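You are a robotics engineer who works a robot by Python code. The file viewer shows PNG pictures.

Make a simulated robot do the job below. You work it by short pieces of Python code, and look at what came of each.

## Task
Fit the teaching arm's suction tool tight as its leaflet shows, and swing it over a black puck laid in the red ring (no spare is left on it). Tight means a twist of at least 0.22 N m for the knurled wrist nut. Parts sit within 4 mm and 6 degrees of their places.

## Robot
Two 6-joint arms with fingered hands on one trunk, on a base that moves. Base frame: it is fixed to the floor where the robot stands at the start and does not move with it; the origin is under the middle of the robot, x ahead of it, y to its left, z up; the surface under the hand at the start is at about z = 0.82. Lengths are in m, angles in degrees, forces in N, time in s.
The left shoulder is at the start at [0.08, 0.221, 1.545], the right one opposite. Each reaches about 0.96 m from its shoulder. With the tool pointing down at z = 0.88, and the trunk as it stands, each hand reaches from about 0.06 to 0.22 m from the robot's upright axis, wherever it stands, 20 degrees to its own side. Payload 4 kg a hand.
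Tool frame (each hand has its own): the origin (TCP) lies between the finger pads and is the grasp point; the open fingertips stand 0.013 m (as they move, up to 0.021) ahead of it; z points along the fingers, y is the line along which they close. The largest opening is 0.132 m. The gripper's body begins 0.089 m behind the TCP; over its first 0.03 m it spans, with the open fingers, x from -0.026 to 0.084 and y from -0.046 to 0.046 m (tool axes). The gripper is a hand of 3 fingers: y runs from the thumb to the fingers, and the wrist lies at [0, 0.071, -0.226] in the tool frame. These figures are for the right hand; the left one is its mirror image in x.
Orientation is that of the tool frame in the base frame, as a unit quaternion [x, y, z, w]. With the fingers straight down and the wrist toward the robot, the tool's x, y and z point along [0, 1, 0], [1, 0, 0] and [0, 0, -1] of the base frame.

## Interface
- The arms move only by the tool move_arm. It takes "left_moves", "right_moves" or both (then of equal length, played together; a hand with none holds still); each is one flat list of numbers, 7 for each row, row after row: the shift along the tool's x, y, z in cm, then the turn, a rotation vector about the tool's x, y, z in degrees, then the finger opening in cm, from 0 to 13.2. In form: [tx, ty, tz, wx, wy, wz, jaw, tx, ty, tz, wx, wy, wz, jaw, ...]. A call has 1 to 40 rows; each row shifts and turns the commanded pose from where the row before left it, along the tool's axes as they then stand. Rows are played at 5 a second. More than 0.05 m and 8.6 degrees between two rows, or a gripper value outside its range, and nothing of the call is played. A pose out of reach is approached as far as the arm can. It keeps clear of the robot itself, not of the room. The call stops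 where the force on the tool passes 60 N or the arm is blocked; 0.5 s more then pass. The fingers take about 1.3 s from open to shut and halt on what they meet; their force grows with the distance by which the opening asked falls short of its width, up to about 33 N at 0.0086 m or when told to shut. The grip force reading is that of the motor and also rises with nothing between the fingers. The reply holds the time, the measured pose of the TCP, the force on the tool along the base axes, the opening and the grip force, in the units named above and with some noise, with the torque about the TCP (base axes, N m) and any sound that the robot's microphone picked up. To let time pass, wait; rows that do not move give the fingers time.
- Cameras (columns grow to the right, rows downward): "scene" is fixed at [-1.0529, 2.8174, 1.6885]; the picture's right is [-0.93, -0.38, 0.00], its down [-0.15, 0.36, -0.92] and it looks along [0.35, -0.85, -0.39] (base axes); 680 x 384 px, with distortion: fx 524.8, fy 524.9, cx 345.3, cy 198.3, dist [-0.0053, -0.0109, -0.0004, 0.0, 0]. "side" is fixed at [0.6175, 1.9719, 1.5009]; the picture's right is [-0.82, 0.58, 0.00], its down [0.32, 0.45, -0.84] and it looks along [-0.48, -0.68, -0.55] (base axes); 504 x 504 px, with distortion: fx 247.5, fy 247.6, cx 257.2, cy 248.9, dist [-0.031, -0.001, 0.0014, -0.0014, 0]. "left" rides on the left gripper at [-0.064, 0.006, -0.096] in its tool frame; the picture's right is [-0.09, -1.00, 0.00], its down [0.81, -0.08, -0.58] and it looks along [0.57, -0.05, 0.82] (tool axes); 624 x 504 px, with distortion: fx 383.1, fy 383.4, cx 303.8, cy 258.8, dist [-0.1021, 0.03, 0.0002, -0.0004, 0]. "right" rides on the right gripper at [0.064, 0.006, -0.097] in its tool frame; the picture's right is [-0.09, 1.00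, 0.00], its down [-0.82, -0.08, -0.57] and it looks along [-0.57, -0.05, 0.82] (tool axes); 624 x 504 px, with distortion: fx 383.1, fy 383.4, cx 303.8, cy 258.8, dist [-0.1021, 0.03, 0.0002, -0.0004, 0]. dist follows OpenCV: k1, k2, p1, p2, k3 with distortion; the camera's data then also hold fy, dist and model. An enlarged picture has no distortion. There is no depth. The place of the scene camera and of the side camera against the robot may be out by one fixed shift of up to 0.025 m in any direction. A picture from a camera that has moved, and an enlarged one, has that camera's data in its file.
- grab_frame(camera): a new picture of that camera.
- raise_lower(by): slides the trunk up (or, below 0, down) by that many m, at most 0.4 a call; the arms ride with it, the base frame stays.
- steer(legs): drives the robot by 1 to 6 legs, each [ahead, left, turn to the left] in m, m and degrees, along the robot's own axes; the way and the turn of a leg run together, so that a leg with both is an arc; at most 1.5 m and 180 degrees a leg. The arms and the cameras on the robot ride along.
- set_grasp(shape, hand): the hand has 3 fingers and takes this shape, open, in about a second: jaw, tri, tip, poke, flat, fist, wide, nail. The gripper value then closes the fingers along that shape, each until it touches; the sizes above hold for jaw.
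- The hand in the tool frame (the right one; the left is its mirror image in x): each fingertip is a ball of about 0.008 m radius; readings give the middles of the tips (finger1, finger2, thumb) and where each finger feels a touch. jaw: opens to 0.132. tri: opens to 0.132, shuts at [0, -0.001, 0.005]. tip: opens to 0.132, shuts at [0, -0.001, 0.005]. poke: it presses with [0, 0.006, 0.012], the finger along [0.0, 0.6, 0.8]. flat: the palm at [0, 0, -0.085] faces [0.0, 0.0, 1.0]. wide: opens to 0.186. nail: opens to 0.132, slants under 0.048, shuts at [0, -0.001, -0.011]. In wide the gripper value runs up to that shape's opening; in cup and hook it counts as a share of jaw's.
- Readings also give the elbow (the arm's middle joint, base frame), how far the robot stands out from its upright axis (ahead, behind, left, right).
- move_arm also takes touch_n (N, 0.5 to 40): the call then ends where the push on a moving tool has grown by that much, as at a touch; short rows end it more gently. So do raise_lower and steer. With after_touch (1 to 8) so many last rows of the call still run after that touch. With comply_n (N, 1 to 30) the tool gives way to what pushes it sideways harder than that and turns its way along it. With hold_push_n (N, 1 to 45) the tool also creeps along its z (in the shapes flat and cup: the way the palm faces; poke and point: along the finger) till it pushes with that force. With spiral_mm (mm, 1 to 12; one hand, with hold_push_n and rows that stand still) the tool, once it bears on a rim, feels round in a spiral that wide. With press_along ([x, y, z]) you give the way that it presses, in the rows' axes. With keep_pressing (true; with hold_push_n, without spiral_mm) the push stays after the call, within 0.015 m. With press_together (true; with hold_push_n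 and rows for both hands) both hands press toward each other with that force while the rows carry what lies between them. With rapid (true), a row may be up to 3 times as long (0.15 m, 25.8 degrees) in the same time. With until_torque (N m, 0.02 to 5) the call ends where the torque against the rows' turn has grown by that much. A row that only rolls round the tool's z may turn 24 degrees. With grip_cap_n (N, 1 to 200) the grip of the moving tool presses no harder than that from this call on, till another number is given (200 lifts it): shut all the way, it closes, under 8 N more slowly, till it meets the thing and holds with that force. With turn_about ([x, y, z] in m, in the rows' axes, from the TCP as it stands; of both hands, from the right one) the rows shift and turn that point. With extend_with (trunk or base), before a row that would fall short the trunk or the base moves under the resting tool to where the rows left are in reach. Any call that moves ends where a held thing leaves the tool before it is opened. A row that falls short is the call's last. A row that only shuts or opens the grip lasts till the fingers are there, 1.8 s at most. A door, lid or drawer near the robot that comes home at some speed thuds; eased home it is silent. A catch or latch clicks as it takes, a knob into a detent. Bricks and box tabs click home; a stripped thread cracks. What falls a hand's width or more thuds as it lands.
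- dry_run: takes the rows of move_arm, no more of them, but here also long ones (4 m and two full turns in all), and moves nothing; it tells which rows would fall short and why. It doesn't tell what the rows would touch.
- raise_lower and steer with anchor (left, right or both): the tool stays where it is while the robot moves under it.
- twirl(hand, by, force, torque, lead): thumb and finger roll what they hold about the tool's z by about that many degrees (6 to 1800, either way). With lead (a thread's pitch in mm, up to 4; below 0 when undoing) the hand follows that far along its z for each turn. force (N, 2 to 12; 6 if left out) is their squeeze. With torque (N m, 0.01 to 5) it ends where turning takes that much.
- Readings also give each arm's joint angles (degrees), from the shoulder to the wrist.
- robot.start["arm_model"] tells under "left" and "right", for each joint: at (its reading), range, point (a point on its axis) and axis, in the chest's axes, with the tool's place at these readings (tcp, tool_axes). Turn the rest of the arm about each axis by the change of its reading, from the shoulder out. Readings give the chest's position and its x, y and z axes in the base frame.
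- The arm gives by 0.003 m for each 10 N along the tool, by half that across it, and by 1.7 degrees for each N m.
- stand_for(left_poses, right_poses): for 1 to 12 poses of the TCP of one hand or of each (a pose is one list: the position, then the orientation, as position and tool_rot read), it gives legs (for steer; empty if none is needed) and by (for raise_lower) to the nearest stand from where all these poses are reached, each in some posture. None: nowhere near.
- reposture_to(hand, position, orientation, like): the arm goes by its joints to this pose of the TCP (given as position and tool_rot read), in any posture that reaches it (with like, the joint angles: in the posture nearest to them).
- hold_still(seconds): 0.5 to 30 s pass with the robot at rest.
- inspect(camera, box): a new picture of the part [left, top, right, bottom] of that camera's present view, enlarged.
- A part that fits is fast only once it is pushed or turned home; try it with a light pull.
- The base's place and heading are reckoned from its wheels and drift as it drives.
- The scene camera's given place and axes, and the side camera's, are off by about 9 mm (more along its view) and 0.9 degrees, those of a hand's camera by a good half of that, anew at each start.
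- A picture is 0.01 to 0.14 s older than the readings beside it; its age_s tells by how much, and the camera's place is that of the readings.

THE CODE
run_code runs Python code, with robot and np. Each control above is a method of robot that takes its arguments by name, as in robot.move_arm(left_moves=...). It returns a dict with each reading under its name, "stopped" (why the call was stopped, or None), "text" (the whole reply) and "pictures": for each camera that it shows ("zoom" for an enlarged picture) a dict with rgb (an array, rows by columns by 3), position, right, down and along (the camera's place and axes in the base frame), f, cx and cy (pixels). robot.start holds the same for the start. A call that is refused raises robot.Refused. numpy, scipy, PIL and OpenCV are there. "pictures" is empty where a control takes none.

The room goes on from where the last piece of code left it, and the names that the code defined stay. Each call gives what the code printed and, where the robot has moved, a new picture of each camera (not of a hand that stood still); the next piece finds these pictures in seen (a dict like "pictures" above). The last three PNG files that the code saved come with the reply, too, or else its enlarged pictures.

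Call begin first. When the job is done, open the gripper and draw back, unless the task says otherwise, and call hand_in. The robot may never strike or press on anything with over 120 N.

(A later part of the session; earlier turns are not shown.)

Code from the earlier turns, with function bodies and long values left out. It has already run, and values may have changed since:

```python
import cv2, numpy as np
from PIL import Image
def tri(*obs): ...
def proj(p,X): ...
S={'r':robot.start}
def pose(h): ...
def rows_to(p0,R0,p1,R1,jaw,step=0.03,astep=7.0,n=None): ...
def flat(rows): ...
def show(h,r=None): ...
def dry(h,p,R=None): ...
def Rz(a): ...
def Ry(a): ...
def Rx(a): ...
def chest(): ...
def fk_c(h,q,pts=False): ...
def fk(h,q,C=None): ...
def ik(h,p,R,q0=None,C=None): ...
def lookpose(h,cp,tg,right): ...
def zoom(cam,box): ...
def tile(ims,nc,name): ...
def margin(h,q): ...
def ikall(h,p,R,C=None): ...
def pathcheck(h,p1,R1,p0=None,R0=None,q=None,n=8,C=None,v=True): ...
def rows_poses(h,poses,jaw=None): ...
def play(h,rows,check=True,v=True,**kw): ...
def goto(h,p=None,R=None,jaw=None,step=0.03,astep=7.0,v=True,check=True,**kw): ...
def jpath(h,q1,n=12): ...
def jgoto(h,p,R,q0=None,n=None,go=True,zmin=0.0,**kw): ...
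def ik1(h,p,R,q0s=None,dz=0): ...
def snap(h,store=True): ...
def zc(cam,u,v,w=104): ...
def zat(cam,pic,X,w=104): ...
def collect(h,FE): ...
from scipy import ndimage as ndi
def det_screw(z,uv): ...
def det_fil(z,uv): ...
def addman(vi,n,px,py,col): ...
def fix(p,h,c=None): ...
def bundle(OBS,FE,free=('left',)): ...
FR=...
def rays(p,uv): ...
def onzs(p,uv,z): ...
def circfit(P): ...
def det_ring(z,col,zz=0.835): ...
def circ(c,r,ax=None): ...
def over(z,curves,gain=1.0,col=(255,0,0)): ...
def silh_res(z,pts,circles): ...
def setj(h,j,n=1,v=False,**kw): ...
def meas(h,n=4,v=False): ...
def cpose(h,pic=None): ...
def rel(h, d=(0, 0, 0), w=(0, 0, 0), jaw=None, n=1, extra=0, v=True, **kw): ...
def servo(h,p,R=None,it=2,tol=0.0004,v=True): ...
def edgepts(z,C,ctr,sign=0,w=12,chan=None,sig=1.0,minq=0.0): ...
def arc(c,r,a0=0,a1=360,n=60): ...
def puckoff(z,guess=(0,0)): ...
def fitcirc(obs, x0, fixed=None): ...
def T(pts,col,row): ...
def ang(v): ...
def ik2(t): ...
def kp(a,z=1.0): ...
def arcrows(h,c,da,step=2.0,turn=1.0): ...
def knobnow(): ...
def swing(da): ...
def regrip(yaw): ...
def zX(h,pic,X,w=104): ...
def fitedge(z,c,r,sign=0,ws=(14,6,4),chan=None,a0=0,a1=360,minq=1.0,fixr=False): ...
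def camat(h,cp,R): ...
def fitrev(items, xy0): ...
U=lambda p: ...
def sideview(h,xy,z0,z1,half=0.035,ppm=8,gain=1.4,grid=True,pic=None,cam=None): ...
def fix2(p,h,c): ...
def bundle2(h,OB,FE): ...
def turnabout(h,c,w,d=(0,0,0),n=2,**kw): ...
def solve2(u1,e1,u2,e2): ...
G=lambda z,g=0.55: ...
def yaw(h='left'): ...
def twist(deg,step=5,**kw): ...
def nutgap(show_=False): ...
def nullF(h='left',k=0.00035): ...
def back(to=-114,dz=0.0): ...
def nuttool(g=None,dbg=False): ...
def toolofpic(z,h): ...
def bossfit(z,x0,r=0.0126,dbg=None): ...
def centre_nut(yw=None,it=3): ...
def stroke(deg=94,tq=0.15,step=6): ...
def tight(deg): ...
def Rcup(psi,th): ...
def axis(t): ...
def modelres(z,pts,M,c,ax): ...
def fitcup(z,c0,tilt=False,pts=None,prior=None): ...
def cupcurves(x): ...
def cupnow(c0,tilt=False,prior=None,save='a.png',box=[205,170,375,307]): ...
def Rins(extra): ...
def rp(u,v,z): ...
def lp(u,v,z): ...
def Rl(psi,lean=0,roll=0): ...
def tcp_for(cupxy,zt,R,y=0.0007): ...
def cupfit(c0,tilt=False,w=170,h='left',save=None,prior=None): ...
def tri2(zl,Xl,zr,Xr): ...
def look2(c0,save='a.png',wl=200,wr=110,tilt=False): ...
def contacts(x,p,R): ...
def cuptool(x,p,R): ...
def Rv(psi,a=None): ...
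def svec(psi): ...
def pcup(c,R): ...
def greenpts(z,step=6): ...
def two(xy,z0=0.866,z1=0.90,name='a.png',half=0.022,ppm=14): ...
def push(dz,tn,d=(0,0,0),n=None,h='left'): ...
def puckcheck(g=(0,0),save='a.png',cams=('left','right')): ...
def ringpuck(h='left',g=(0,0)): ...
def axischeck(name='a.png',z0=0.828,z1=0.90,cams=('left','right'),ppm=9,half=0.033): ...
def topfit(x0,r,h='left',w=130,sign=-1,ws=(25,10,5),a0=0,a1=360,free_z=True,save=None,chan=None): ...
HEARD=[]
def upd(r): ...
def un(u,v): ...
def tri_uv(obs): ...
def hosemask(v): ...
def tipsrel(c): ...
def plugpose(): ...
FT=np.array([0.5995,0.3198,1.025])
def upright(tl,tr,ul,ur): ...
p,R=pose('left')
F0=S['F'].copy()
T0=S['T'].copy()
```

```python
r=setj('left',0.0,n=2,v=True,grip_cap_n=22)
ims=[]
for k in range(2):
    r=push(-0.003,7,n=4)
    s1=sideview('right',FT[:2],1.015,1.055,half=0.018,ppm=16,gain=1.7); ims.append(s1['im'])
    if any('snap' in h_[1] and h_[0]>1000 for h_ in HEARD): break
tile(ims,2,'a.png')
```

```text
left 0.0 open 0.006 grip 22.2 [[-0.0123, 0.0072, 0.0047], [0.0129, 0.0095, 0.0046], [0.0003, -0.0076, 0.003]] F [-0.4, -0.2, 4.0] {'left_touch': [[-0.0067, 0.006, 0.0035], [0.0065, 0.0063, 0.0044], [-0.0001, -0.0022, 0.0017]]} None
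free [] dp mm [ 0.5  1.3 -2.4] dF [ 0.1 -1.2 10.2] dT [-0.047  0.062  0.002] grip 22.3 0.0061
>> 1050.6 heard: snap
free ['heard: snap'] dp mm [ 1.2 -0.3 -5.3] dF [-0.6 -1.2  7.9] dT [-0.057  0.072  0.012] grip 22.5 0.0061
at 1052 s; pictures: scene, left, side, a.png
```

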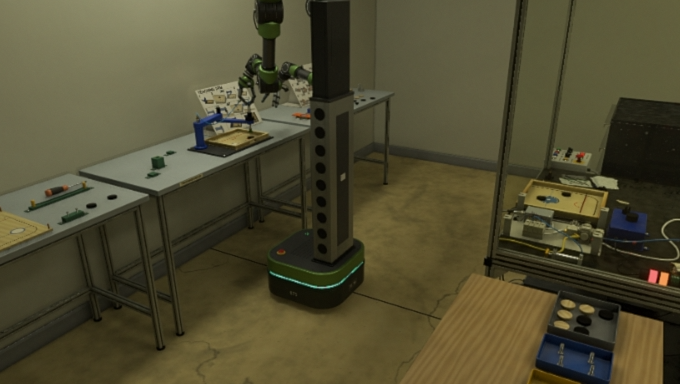

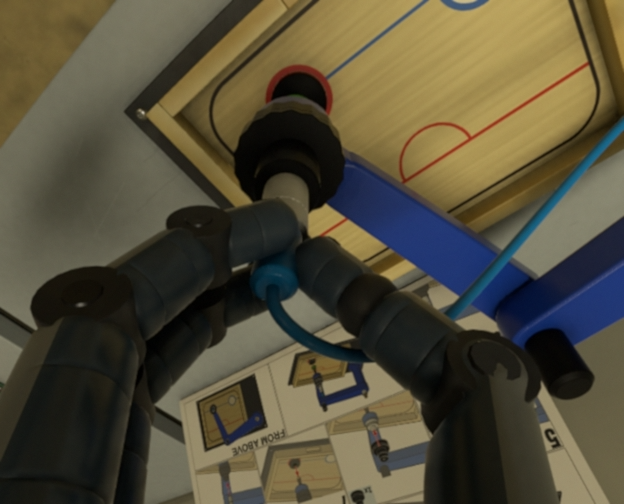

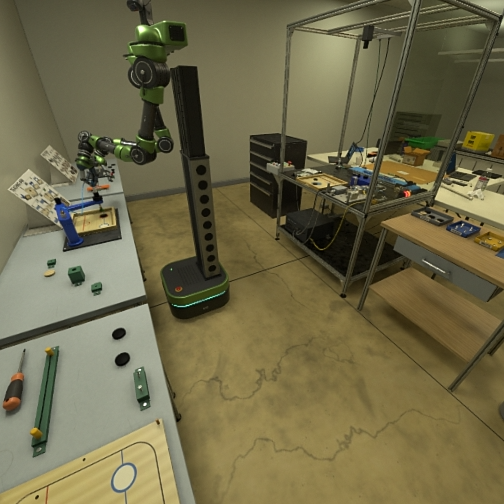

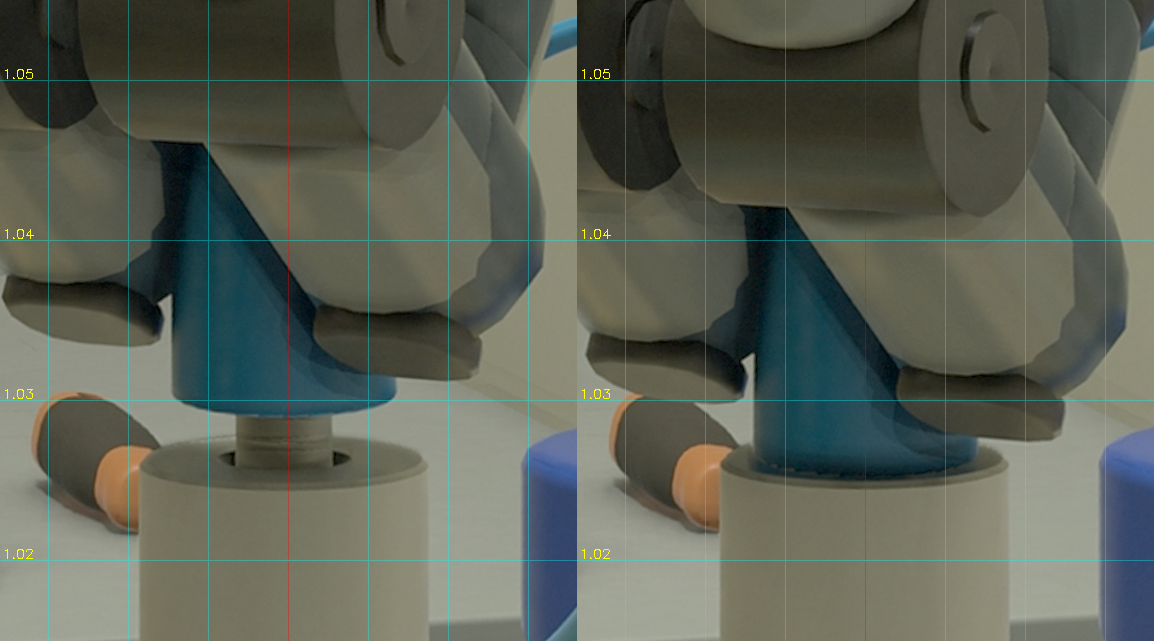

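```python
r=setj('left',0.0,n=2,grip_cap_n=12)
r=push(0.002,9,n=2)
for k in range(4):
    if (S['F']-F0)[2]<-1.8: break
    r=push(0.0013,3.5,n=2)
sl,sr=two(FT,1.015,1.055,half=0.018,ppm=16)
```

```text
free [] dp mm [ 1.5 -1.4 -4.9] dF [ 1.  -0.7  4.3] dT [-0.022  0.027 -0.013] grip 12.3 0.0055
free [] dp mm [ 1.  -1.1 -4.7] dF [ 1.4 -2.1  2.5] dT [-0.047 -0.013  0.022] grip 12.2 0.0047
free [] dp mm [ 0.6  0.9 -4.7] dF [ 1.1 -0.4  0.1] dT [-0.042 -0.013  0.002] grip 11.9 0.0047
free [] dp mm [ 0.1  0.8 -4.2] dF [-0.1 -2.1  0.2] dT [ 0.013 -0.003  0.032] grip 11.9 0.0042
>> 1062.0 heard: pop
free ['heard: pop'] dp mm [-0.2  0.7  0.3] dF [ 1.2 -0.6 -0.2] dT [-0.037 -0.018 -0.018] grip 11.9 0.0039
at 1063 s; pictures: scene, left, side, a.png
```

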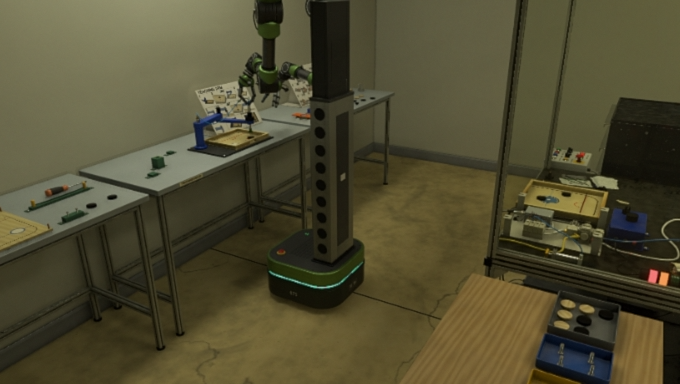

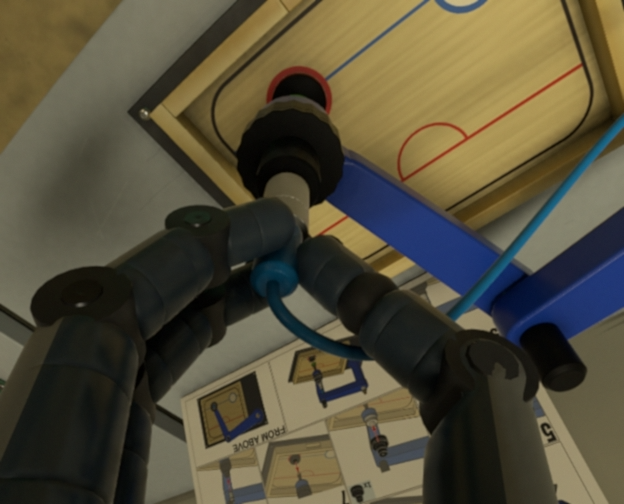

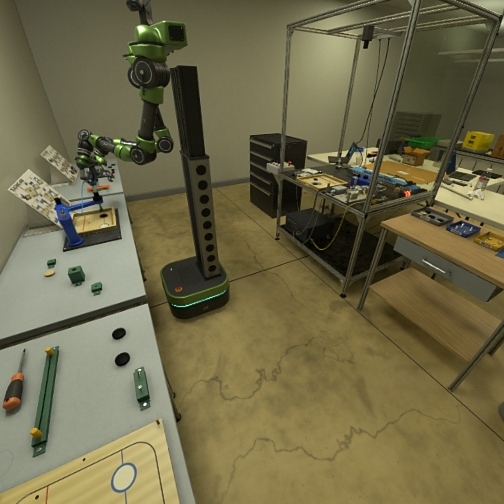

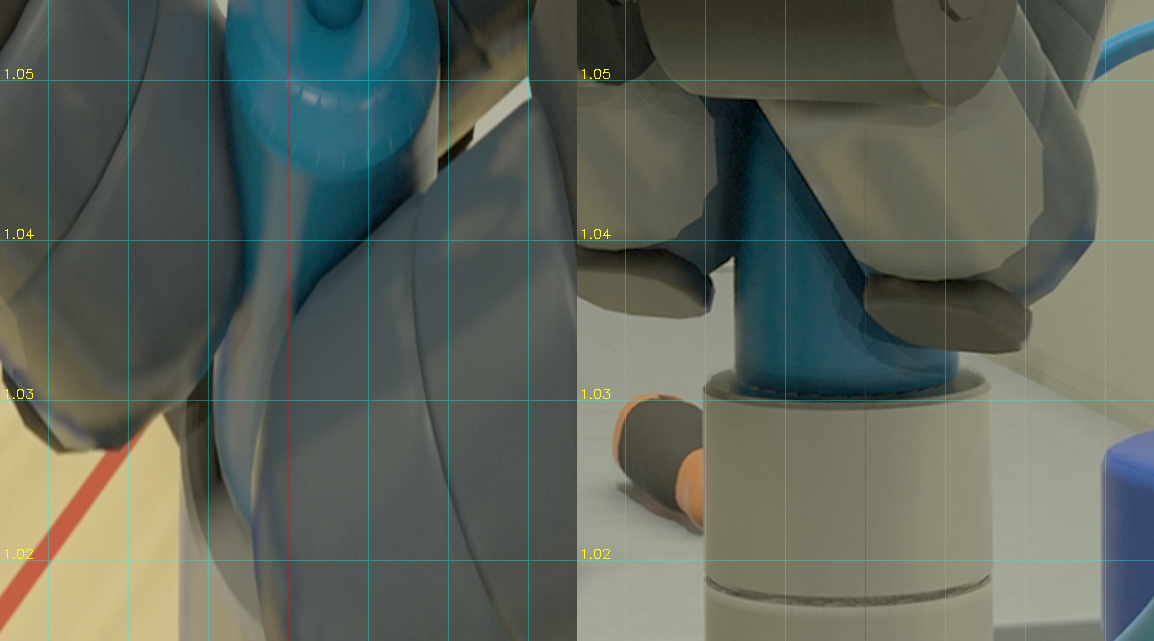

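```python
sl,sr=two(FT,0.975,1.045,half=0.025,ppm=11)
```

```text
at 1063 s; pictures: a.png
```

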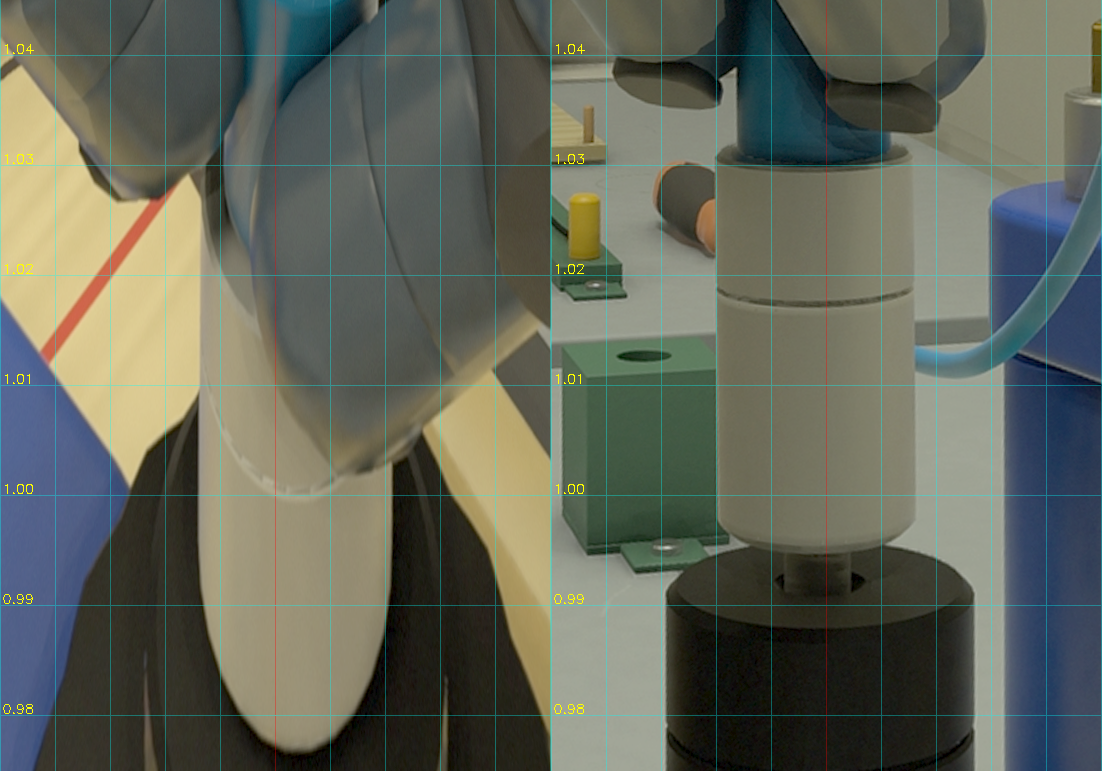

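```python
n0=len(HEARD)
r=push(-0.0055,5,d=(0.0003,-0.0003,0),n=6)
for k in range(4):
    if len(HEARD)>n0 and (S['F']-F0)[2]>5: break
    if (S['F']-F0)[2]>14: break
    r=push(-0.002,6,n=3)
sl,sr=two(FT,0.975,1.045,half=0.025,ppm=11); print(HEARD)
```

```text
>> 1065.7 heard: snap
stop ['heard: snap'] dp mm [ 0.4  0.1 -3.5] dF [1.5 0.3 2.1] dT [-0.012  0.017 -0.008] grip 11.6 0.0042
free [] dp mm [ 0.8 -0.  -3.7] dF [-0.5 -0.4  3.9] dT [-0.037  0.017  0.002] grip 12.1 0.0042
free [] dp mm [ 0.9  0.1 -4.5] dF [ 1.1 -1.   7.6] dT [-0.027  0.007 -0.003] grip 11.4 0.0042
[(901.5, 'heard: snap'), (1050.6, 'heard: snap'), (1062.0, 'heard: pop'), (1065.7, 'heard: snap')]
at 1071 s; pictures: scene, left, side, a.png
```

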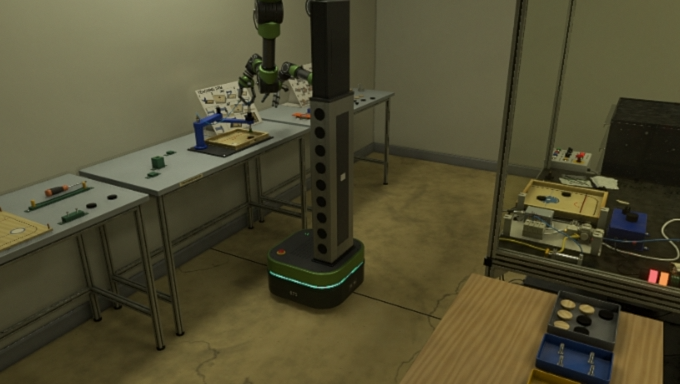

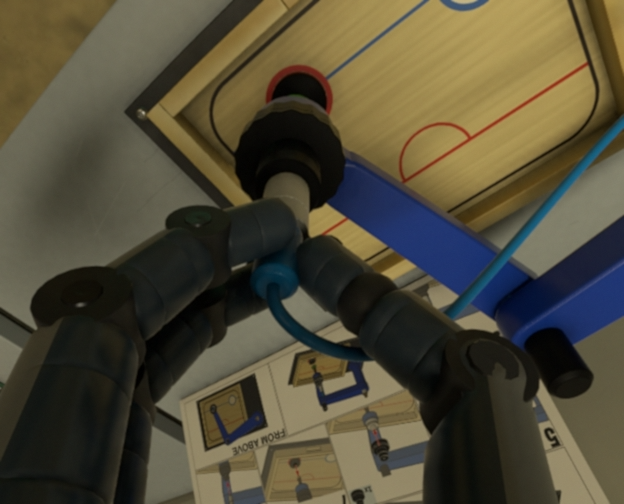

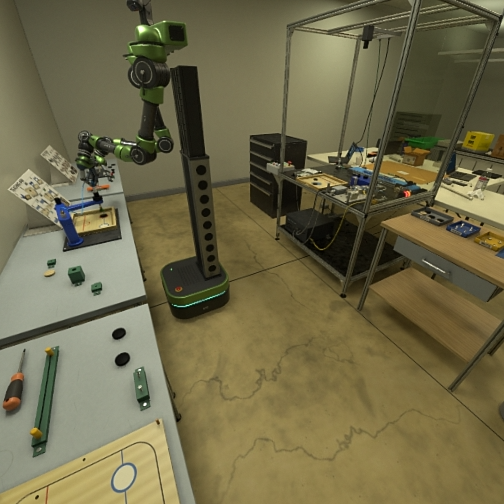

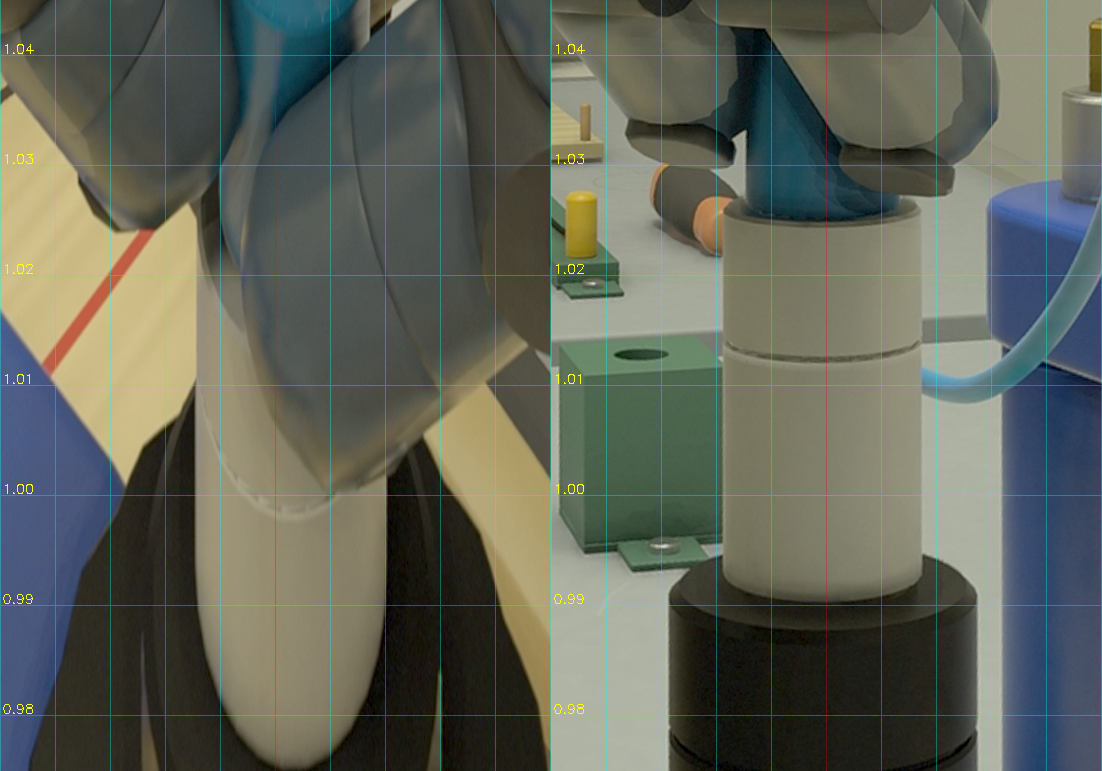

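```python
r=setj('left',1.6,v=True)
r=setj('left',4.0,v=True)
p,R=pose('left')
r=rel('left',-0.03*R[:,0]+np.array([0,0,0.006]),n=5,extra=1,touch_n=3); assert not r['stopped']
r=rel('left',-0.04*R[:,0]+np.array([0,0,0.01]),n=5,extra=1,touch_n=3)
print(HEARD)
sl,sr=two(FT,0.975,1.075,half=0.03,ppm=8)
```

```text
left 1.6 open 0.0172 grip 0.0 [[-0.012, 0.017, 0.0058], [0.0115, 0.0172, 0.0049], [0.0009, -0.0171, 0.0038]] F [0.5, 0.2, 0.0] {} None
left 4.0 open 0.0397 grip 0.1 [[-0.0117, 0.0267, 0.0048], [0.012, 0.0279, 0.0053], [-0.0001, -0.0296, 0.0036]] F [-0.7, -0.7, -0.9] {} None
left t 1075.2 pos [0.5829, 0.3458, 1.045] rot [0.907, -0.421, 0.0, 0.003] F [-0.5, -0.4, 0.1] T [0.0, 0.01, 0.0] open 0.04 grip 0.0 J [-43.4, 11.0, 0.0, 97.0, -41.2, -103.6, -101.8] stopped None
left t 1077.3 pos [0.5569, 0.3741, 1.0558] rot [0.907, -0.421, -0.001, 0.003] F [-1.2, -1.1, 0.8] T [-0.02, 0.01, 0.01] open 0.04 grip 0.1 J [-43.5, 5.4, 0.0, 105.8, -41.7, -106.1, -103.9] stopped None
[(901.5, 'heard: snap'), (1050.6, 'heard: snap'), (1062.0, 'heard: pop'), (1065.7, 'heard: snap')]
at 1077 s; pictures: scene, left, side, a.png
```

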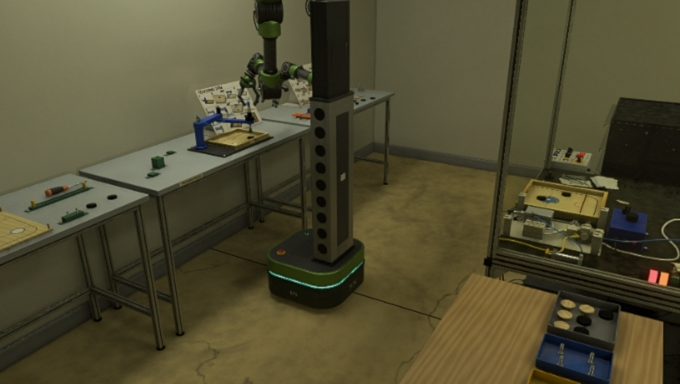

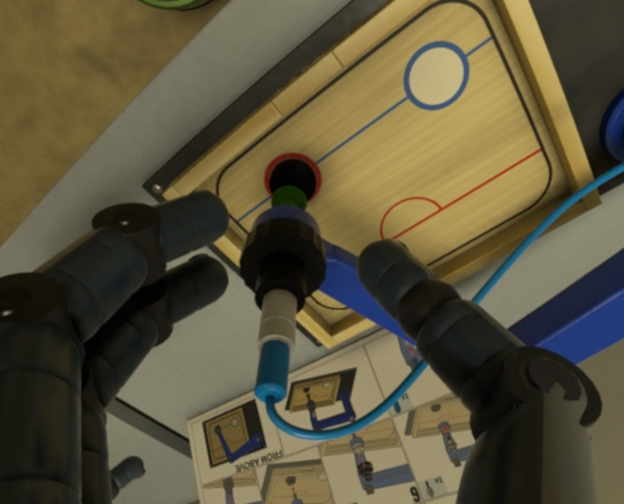

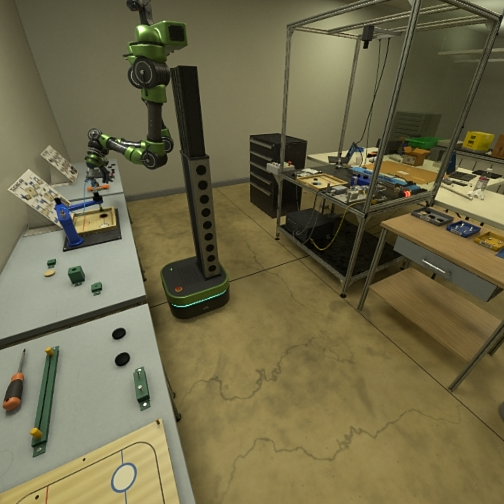

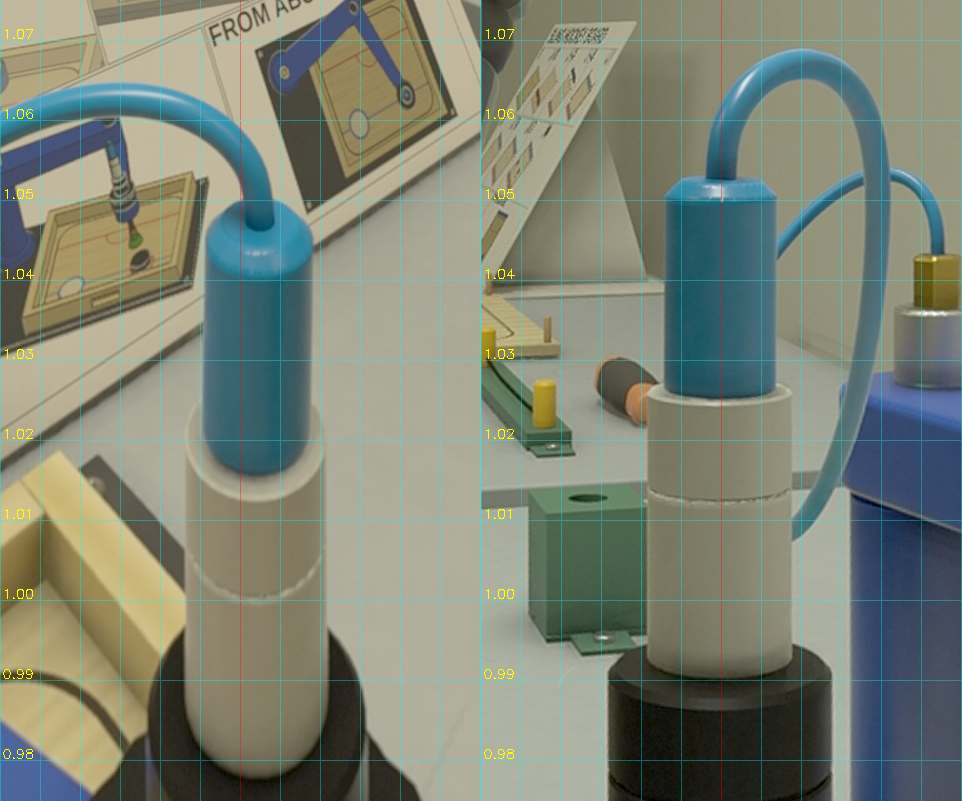

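```python
r=goto('left',np.array([0.50,0.40,1.04]),Rl(-130,15),step=0.02,touch_n=4,v=False); assert not r['stopped']
r=goto('left',np.array([0.50,0.395,0.95]),Rl(-125,32),step=0.02,touch_n=4); assert not r['stopped']
ac=axischeck(z0=0.826,z1=0.90)
pic=robot.grab_frame(camera='left')['pictures']['left']; Image.fromarray(over(pic,[],1.3)[::-1,::-1]).save('b.png')
```

```text
left t 1084.7 pos [0.4983, 0.3932, 0.9495] rot [0.916, -0.291, 0.262, 0.082] F [-0.4, 0.9, -0.1] T [0.02, -0.01, -0.03] open 0.04 grip 0.1 J [-57.0, -17.5, 0.0, 105.0, -49.7, -85.2, -46.7] stopped None
[array([-0.565, -0.825,  0.   ]), array([ 0.931, -0.364,  0.   ])]
at 1085 s; pictures: scene, left, side, a.png, b.png
```

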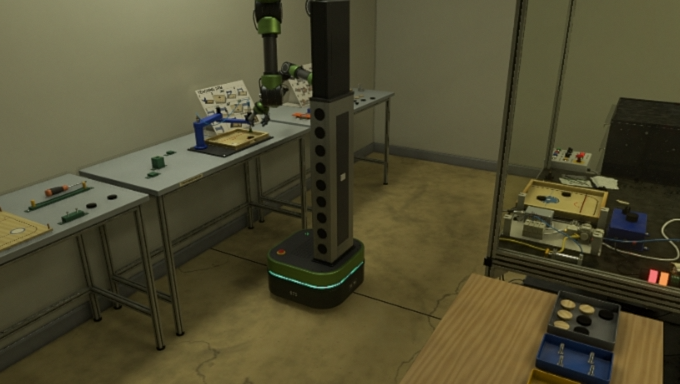

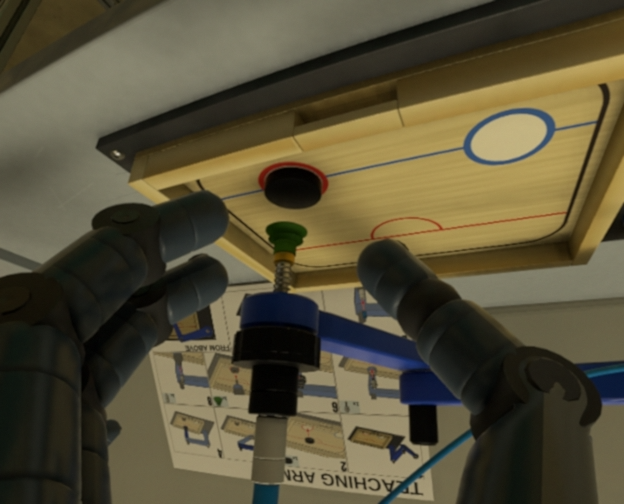

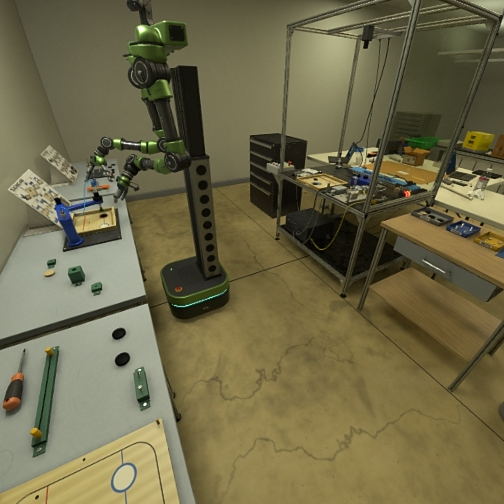

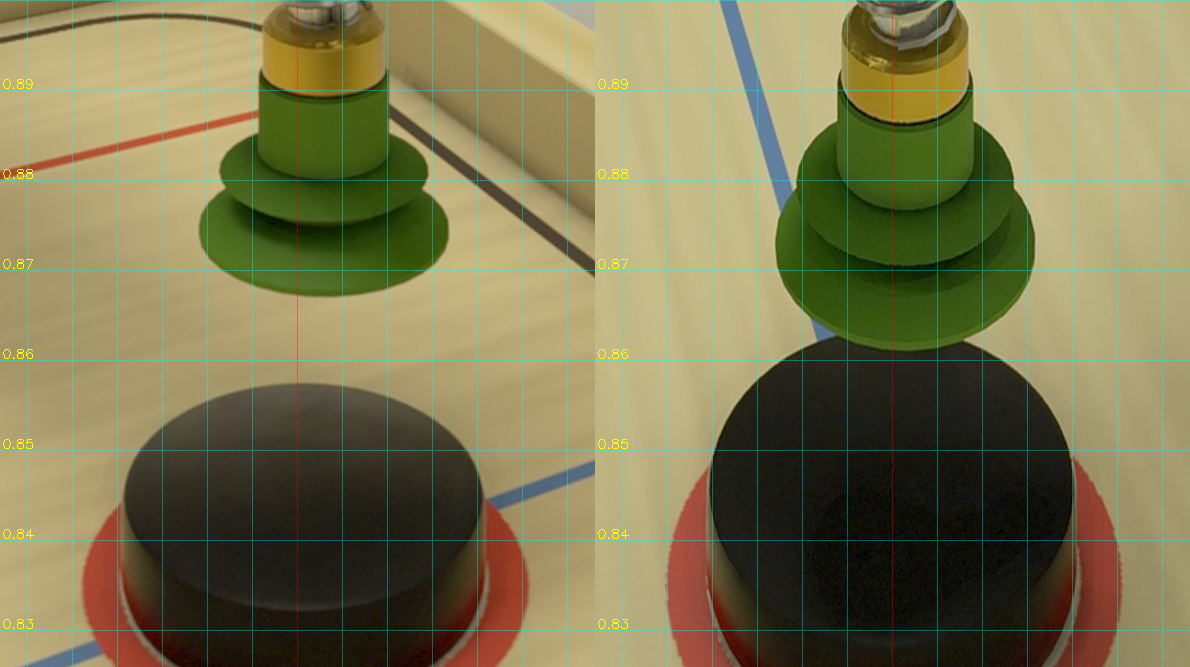

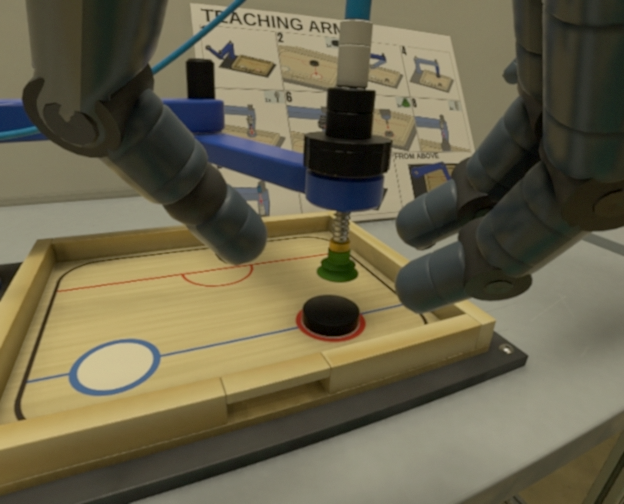

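```python
def axoff(h):
    s=sideview(h,FR['red'][:2],0.826,0.89,half=0.034,ppm=9,gain=1.0,grid=False); im=cv2.GaussianBlur(s['raw'],(0,0),1).astype(float)
    g=((im[...,1]-im[...,2])/(im[...,1]+8)>0.45)&((im[...,1]-im[...,0])/(im[...,1]+8)>0.08); g=ndi.binary_opening(g,iterations=2)
    lab,n=ndi.label(g); g=lab==1+np.argmax(ndi.sum(g,lab,range(1,n+1)))
    rd=(im[...,0]>im[...,1]*1.6+4); rd[:int(0.04*9000)]=False; rd=ndi.binary_opening(rd,iterations=2)
    gx=np.nonzero(g.any(0))[0]; rx=np.nonzero(rd.any(0))[0]
    e=((gx.min()+gx.max())-(rx.min()+rx.max()))/2/9
    print(h,'cup w',round((gx.max()-gx.min())/9,1),'ring w',round((rx.max()-rx.min())/9,1),'off',round(e,2),s['u'][:2].round(2))
    return e,s['u'],s
def axvec():
    el,ul,s1=axoff('left'); er,ur,s2=axoff('right'); v=-solve2(ul,el,ur,er)*1000; print('axis off ring, mm',v.round(1),round(np.linalg.norm(v),1)); return v
v=axvec()
CC=np.r_[0.5997+v[0]/1000,0.3205+v[1]/1000,0.930]
Rw=Rl(-108,35); yw=Rw[:,1]; sw=svec(-108)
setj('left',7.0)
pw=CC+0.037*yw-Rw@np.array([0.012,0.043,0.005]); print(pw,ik('left',pw,Rw))
r=goto('left',pw-0.06*sw,Rw,step=0.015,touch_n=3); assert not r['stopped']
r=goto('left',pw,Rw,step=0.008,touch_n=2.5)
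pic=robot.grab_frame(camera='right')['pictures']['right']
z=zX('right',fix(pic,'right'),np.r_[CC[:2],0.96],300); Image.fromarray(over(z,[],1.6)[::-1,::-1]).save('a.png')
```

```text
left cup w 27.6 ring w 49.8 off 2.0 [-0.56 -0.83]
right cup w 28.7 ring w 50.6 off 1.17 [ 0.93 -0.36]
axis off ring, mm [ 0.2 -2.6 -0. ] 2.6
[0.5897 0.3275 0.9272] (array([-52.1,   4. ,   0. ,  79. , -50.6, -90.2, -33.4]), 0.0)
left t 1089.1 pos [0.533, 0.3465, 0.9265] rot [0.942, -0.149, 0.298, 0.046] F [-0.3, 0.4, 0.0] T [0.03, 0.0, 0.0] open 0.0686 grip 0.1 J [-59.0, -3.2, 0.0, 86.8, -49.7, -96.0, -29.3] stopped None
left t 1092.1 pos [0.5909, 0.3265, 0.9279] rot [0.942, -0.149, 0.298, 0.046] F [-0.6, -0.1, 0.3] T [-0.06, 0.02, -0.05] open 0.0686 grip 0.1 J [-52.8, 3.7, 0.0, 79.6, -50.6, -91.0, -33.0] stopped None
at 1092 s; pictures: scene, left, side, a.png
```

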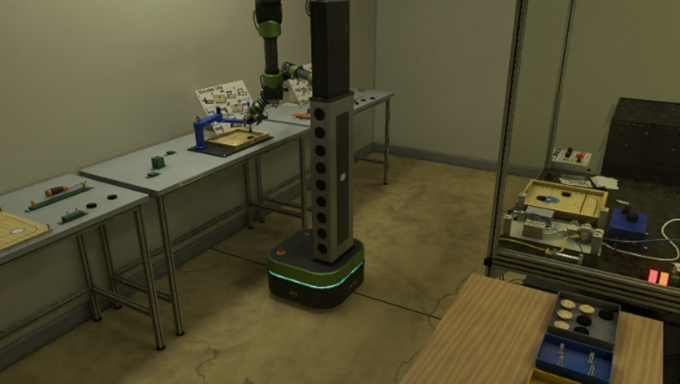

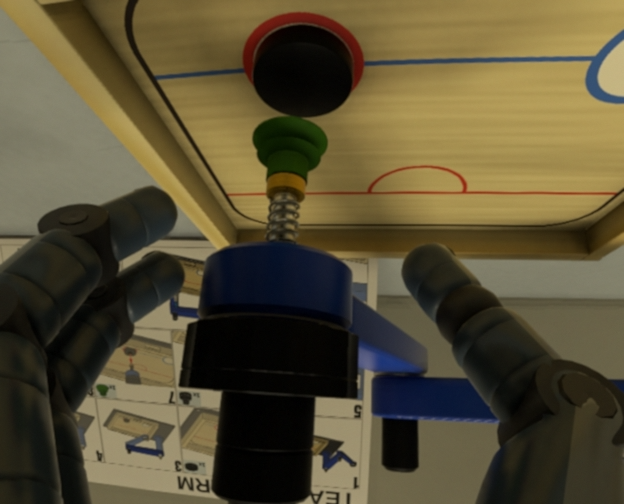

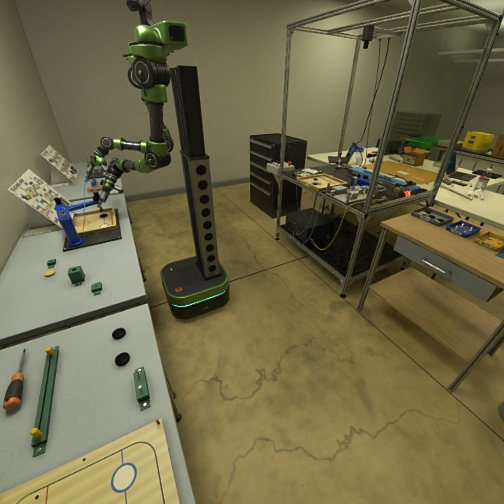

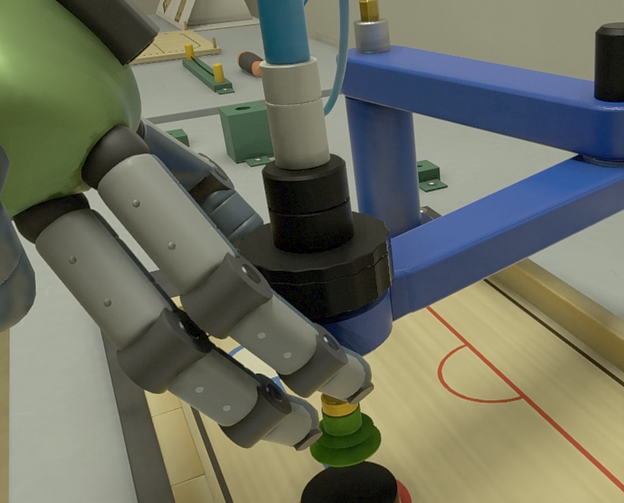

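```python
e0,_,_=axoff('left')
r=rel('left',-0.004*yw,n=4,extra=1,touch_n=3,v=False)
for k in range(10):
    e,u,_=axoff('left'); print('   F',S['r']['left_ft_force'],S['r'].get('left_touch'))
    if e<0.55: break
    r=rel('left',-0.0012*yw,n=2,extra=1,touch_n=7,v=False)
r=rel('left',0.008*yw,n=3,extra=1,v=False)
v=axvec()
```

```text
left cup w 27.1 ring w 49.9 off 2.39 [-0.29 -0.96]
left cup w 26.9 ring w 49.3 off 2.33 [-0.33 -0.94]
   F [0.0, 0.1, 0.0] None
left cup w 26.9 ring w 49.6 off 2.33 [-0.34 -0.94]
   F [-0.5, 1.1, 0.0] None
left cup w 27.2 ring w 50.1 off 2.33 [-0.35 -0.94]
   F [-0.4, 0.7, 0.7] None
left cup w 27.3 ring w 50.2 off 2.33 [-0.35 -0.94]
   F [-0.8, -0.1, 1.2] [None, [0.0113, 0.0356, 0.0054], None]
left cup w 27.2 ring w 49.8 off 2.28 [-0.37 -0.93]
   F [0.4, -0.5, -0.4] [None, [0.0106, 0.0365, 0.0045], None]
left cup w 27.2 ring w 50.0 off 2.17 [-0.37 -0.93]
   F [-0.6, -2.0, -1.1] [None, [0.0111, 0.0379, 0.0052], None]
left cup w 27.0 ring w 49.6 off 2.06 [-0.39 -0.92]
   F [-1.5, -2.7, 0.7] [None, [0.0103, 0.0386, 0.0046], None]
left cup w 27.3 ring w 49.8 off 0.44 [-0.38 -0.92]
   F [-3.3, -3.4, 1.0] [None, [0.0101, 0.0364, 0.0035], None]
left cup w 27.3 ring w 49.6 off 0.44 [-0.34 -0.94]
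right cup w 28.4 ring w 50.7 off -0.22 [ 0.93 -0.36]
axis off ring, mm [-0.4 -0.3 -0. ] 0.5
at 1102 s; pictures: scene, left, side, 1951_zoom.png, 1954_zoom.png, 1956_zoom.png
```

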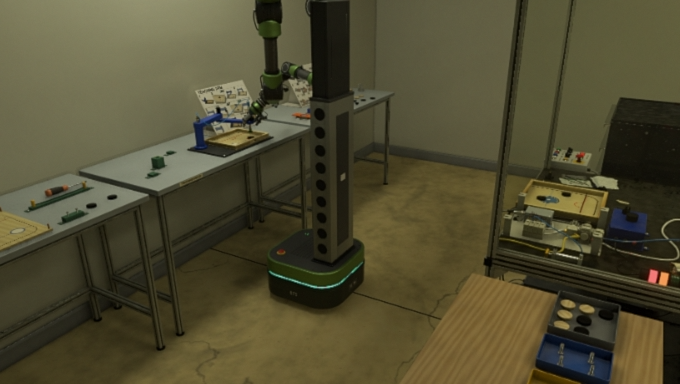

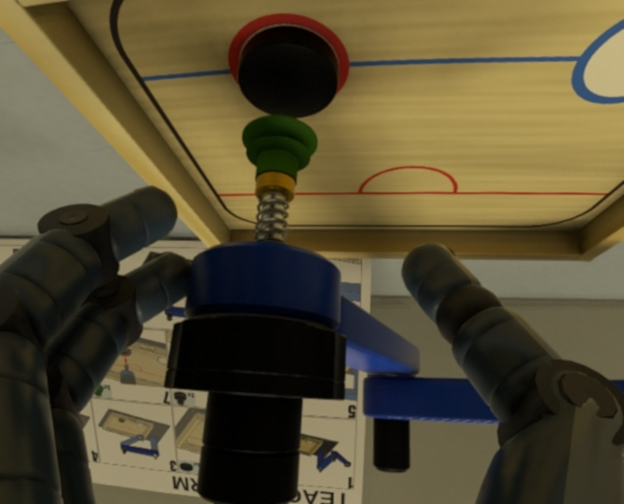

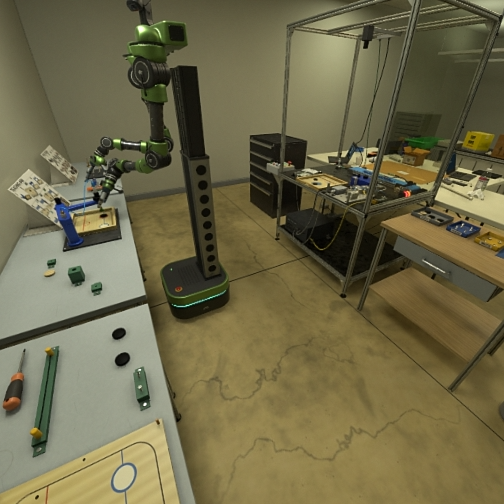

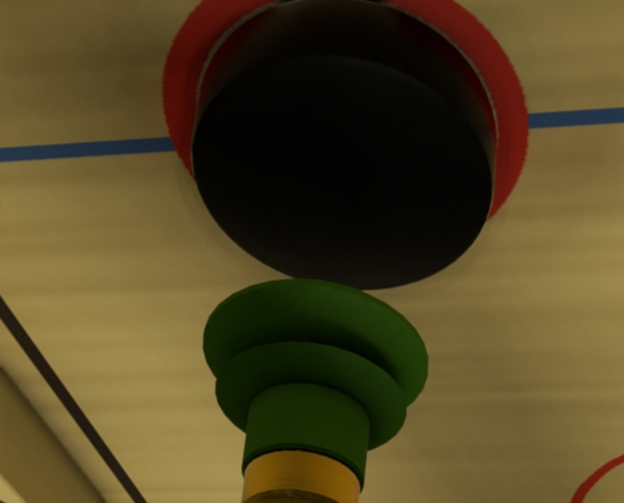

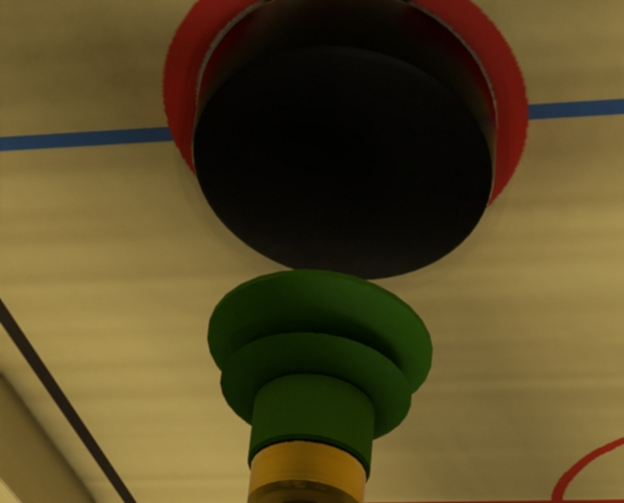

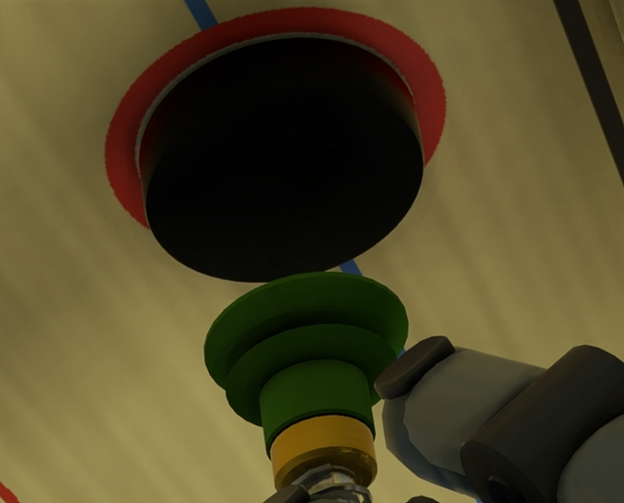

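```python
r=rel('left',0.005*yw,n=2,v=False,touch_n=3)
r=rel('left',-0.09*sw+np.array([0,0,0.015]),n=8,touch_n=3); assert not r['stopped']
r=goto('left',np.array([0.47,0.40,0.99]),Rl(-122,32),step=0.02,touch_n=4); assert not r['stopped']
setj('left',13.2,grip_cap_n=200)
upd(robot.hold_still(seconds=15))
v=axvec()
a=sideview('left',FR['red'][:2],0.826,1.08,half=0.05,ppm=4,gain=1.5,grid=False)
b=sideview('right',FR['red'][:2],0.826,1.08,half=0.05,ppm=4,gain=1.5,grid=False)
tile([a['im'],b['im']],2,'a.png')
pl=robot.grab_frame(camera='left')['pictures']['left']; pr=robot.grab_frame(camera='right')['pictures']['right']
tile([over(pl,[],1.3)[::-1,::-1],over(pr,[],1.3)[::-1,::-1]],2,'b.png'); print(HEARD)
```

```text
left t 1107.2 pos [0.504, 0.3553, 0.9419] rot [0.942, -0.148, 0.297, 0.047] F [-0.4, -1.0, 0.1] T [-0.07, 0.02, -0.01] open 0.0686 grip 0.0 J [-63.1, -6.4, 0.0, 92.9, -49.3, -100.9, -28.9] stopped None
left t 1110.7 pos [0.4696, 0.3994, 0.9912] rot [0.924, -0.265, 0.263, 0.077] F [-0.7, -0.7, -0.3] T [0.0, -0.02, 0.0] open 0.0686 grip 0.1 J [-62.7, -19.5, 0.0, 113.8, -49.6, -96.2, -46.2] stopped None
left cup w 27.7 ring w 49.7 off 0.44 [-0.51 -0.86]
right cup w 28.4 ring w 50.7 off -0.22 [ 0.93 -0.36]
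axis off ring, mm [-0.4 -0.3 -0. ] 0.5
[(901.5, 'heard: snap'), (1050.6, 'heard: snap'), (1062.0, 'heard: pop'), (1065.7, 'heard: snap')]
at 1127 s; pictures: scene, left, side, a.png, b.png
```

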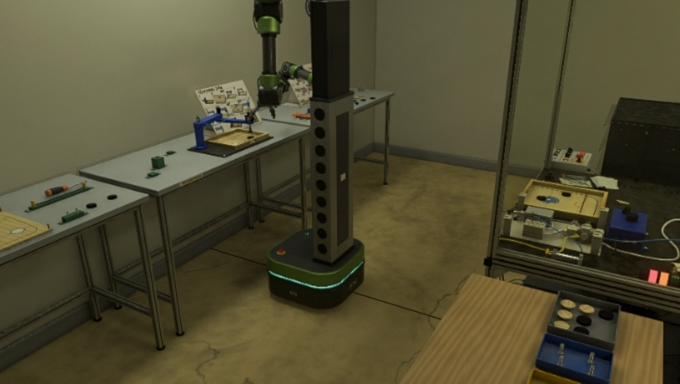

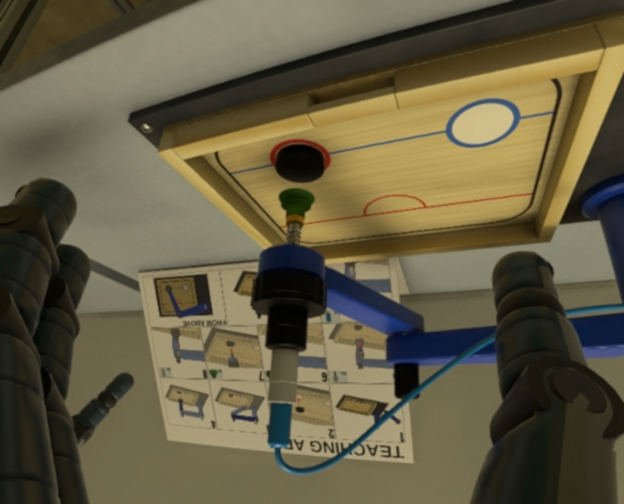

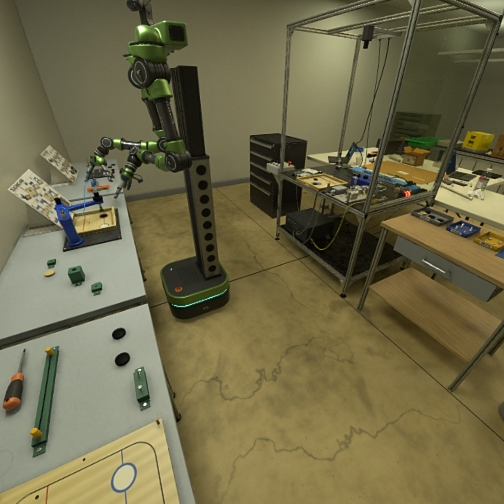

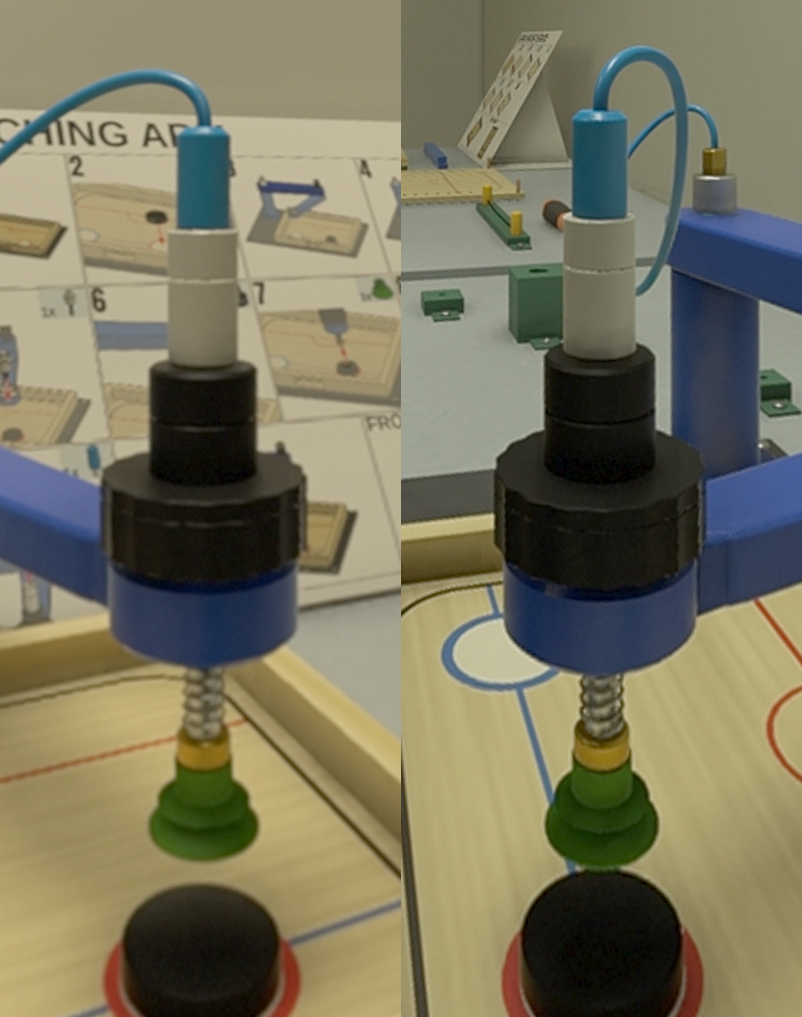

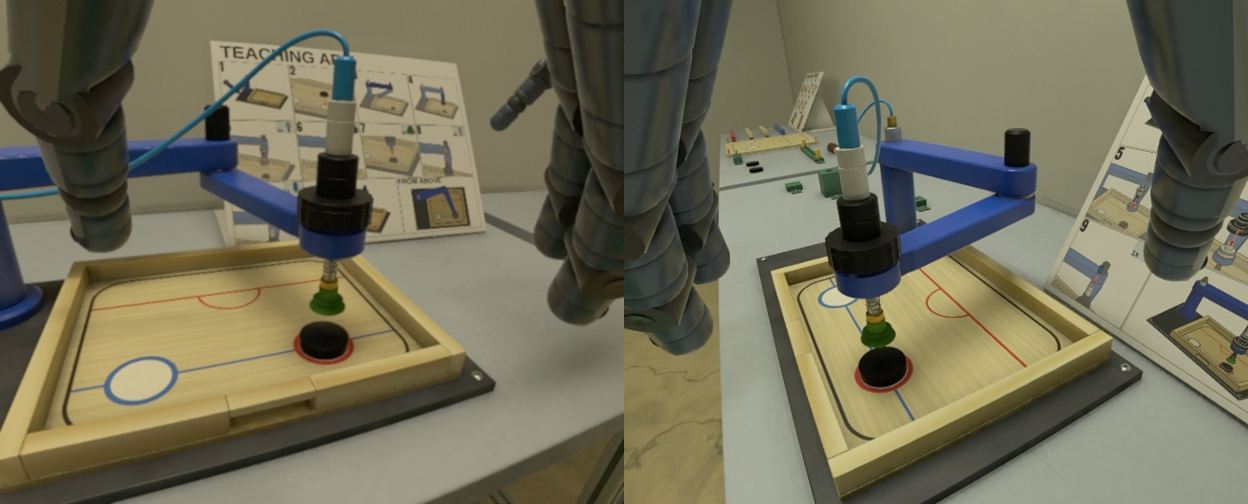

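```python
a=zoom('left',[623-480,503-245,623-376,503-161]); b=zoom('right',[0,503-440,150,503-270])
tile([over(a,[],1.3)[::-1,::-1],over(b,[],1.3)[::-1,::-1]],2,'a.png')
o=puckcheck((0,0),save='b.png')
```

```text
ring [0.6006 0.3207 0.0249] 0.03 puck [0.5999 0.3214 0.0199] 0.02 off mm [-0.7074  0.7167]
ring [0.5999 0.3235 0.0254] 0.03 puck [0.5997 0.3237 0.0203] 0.02 off mm [-0.238   0.1639]
at 1127 s; pictures: a.png, b.png
```

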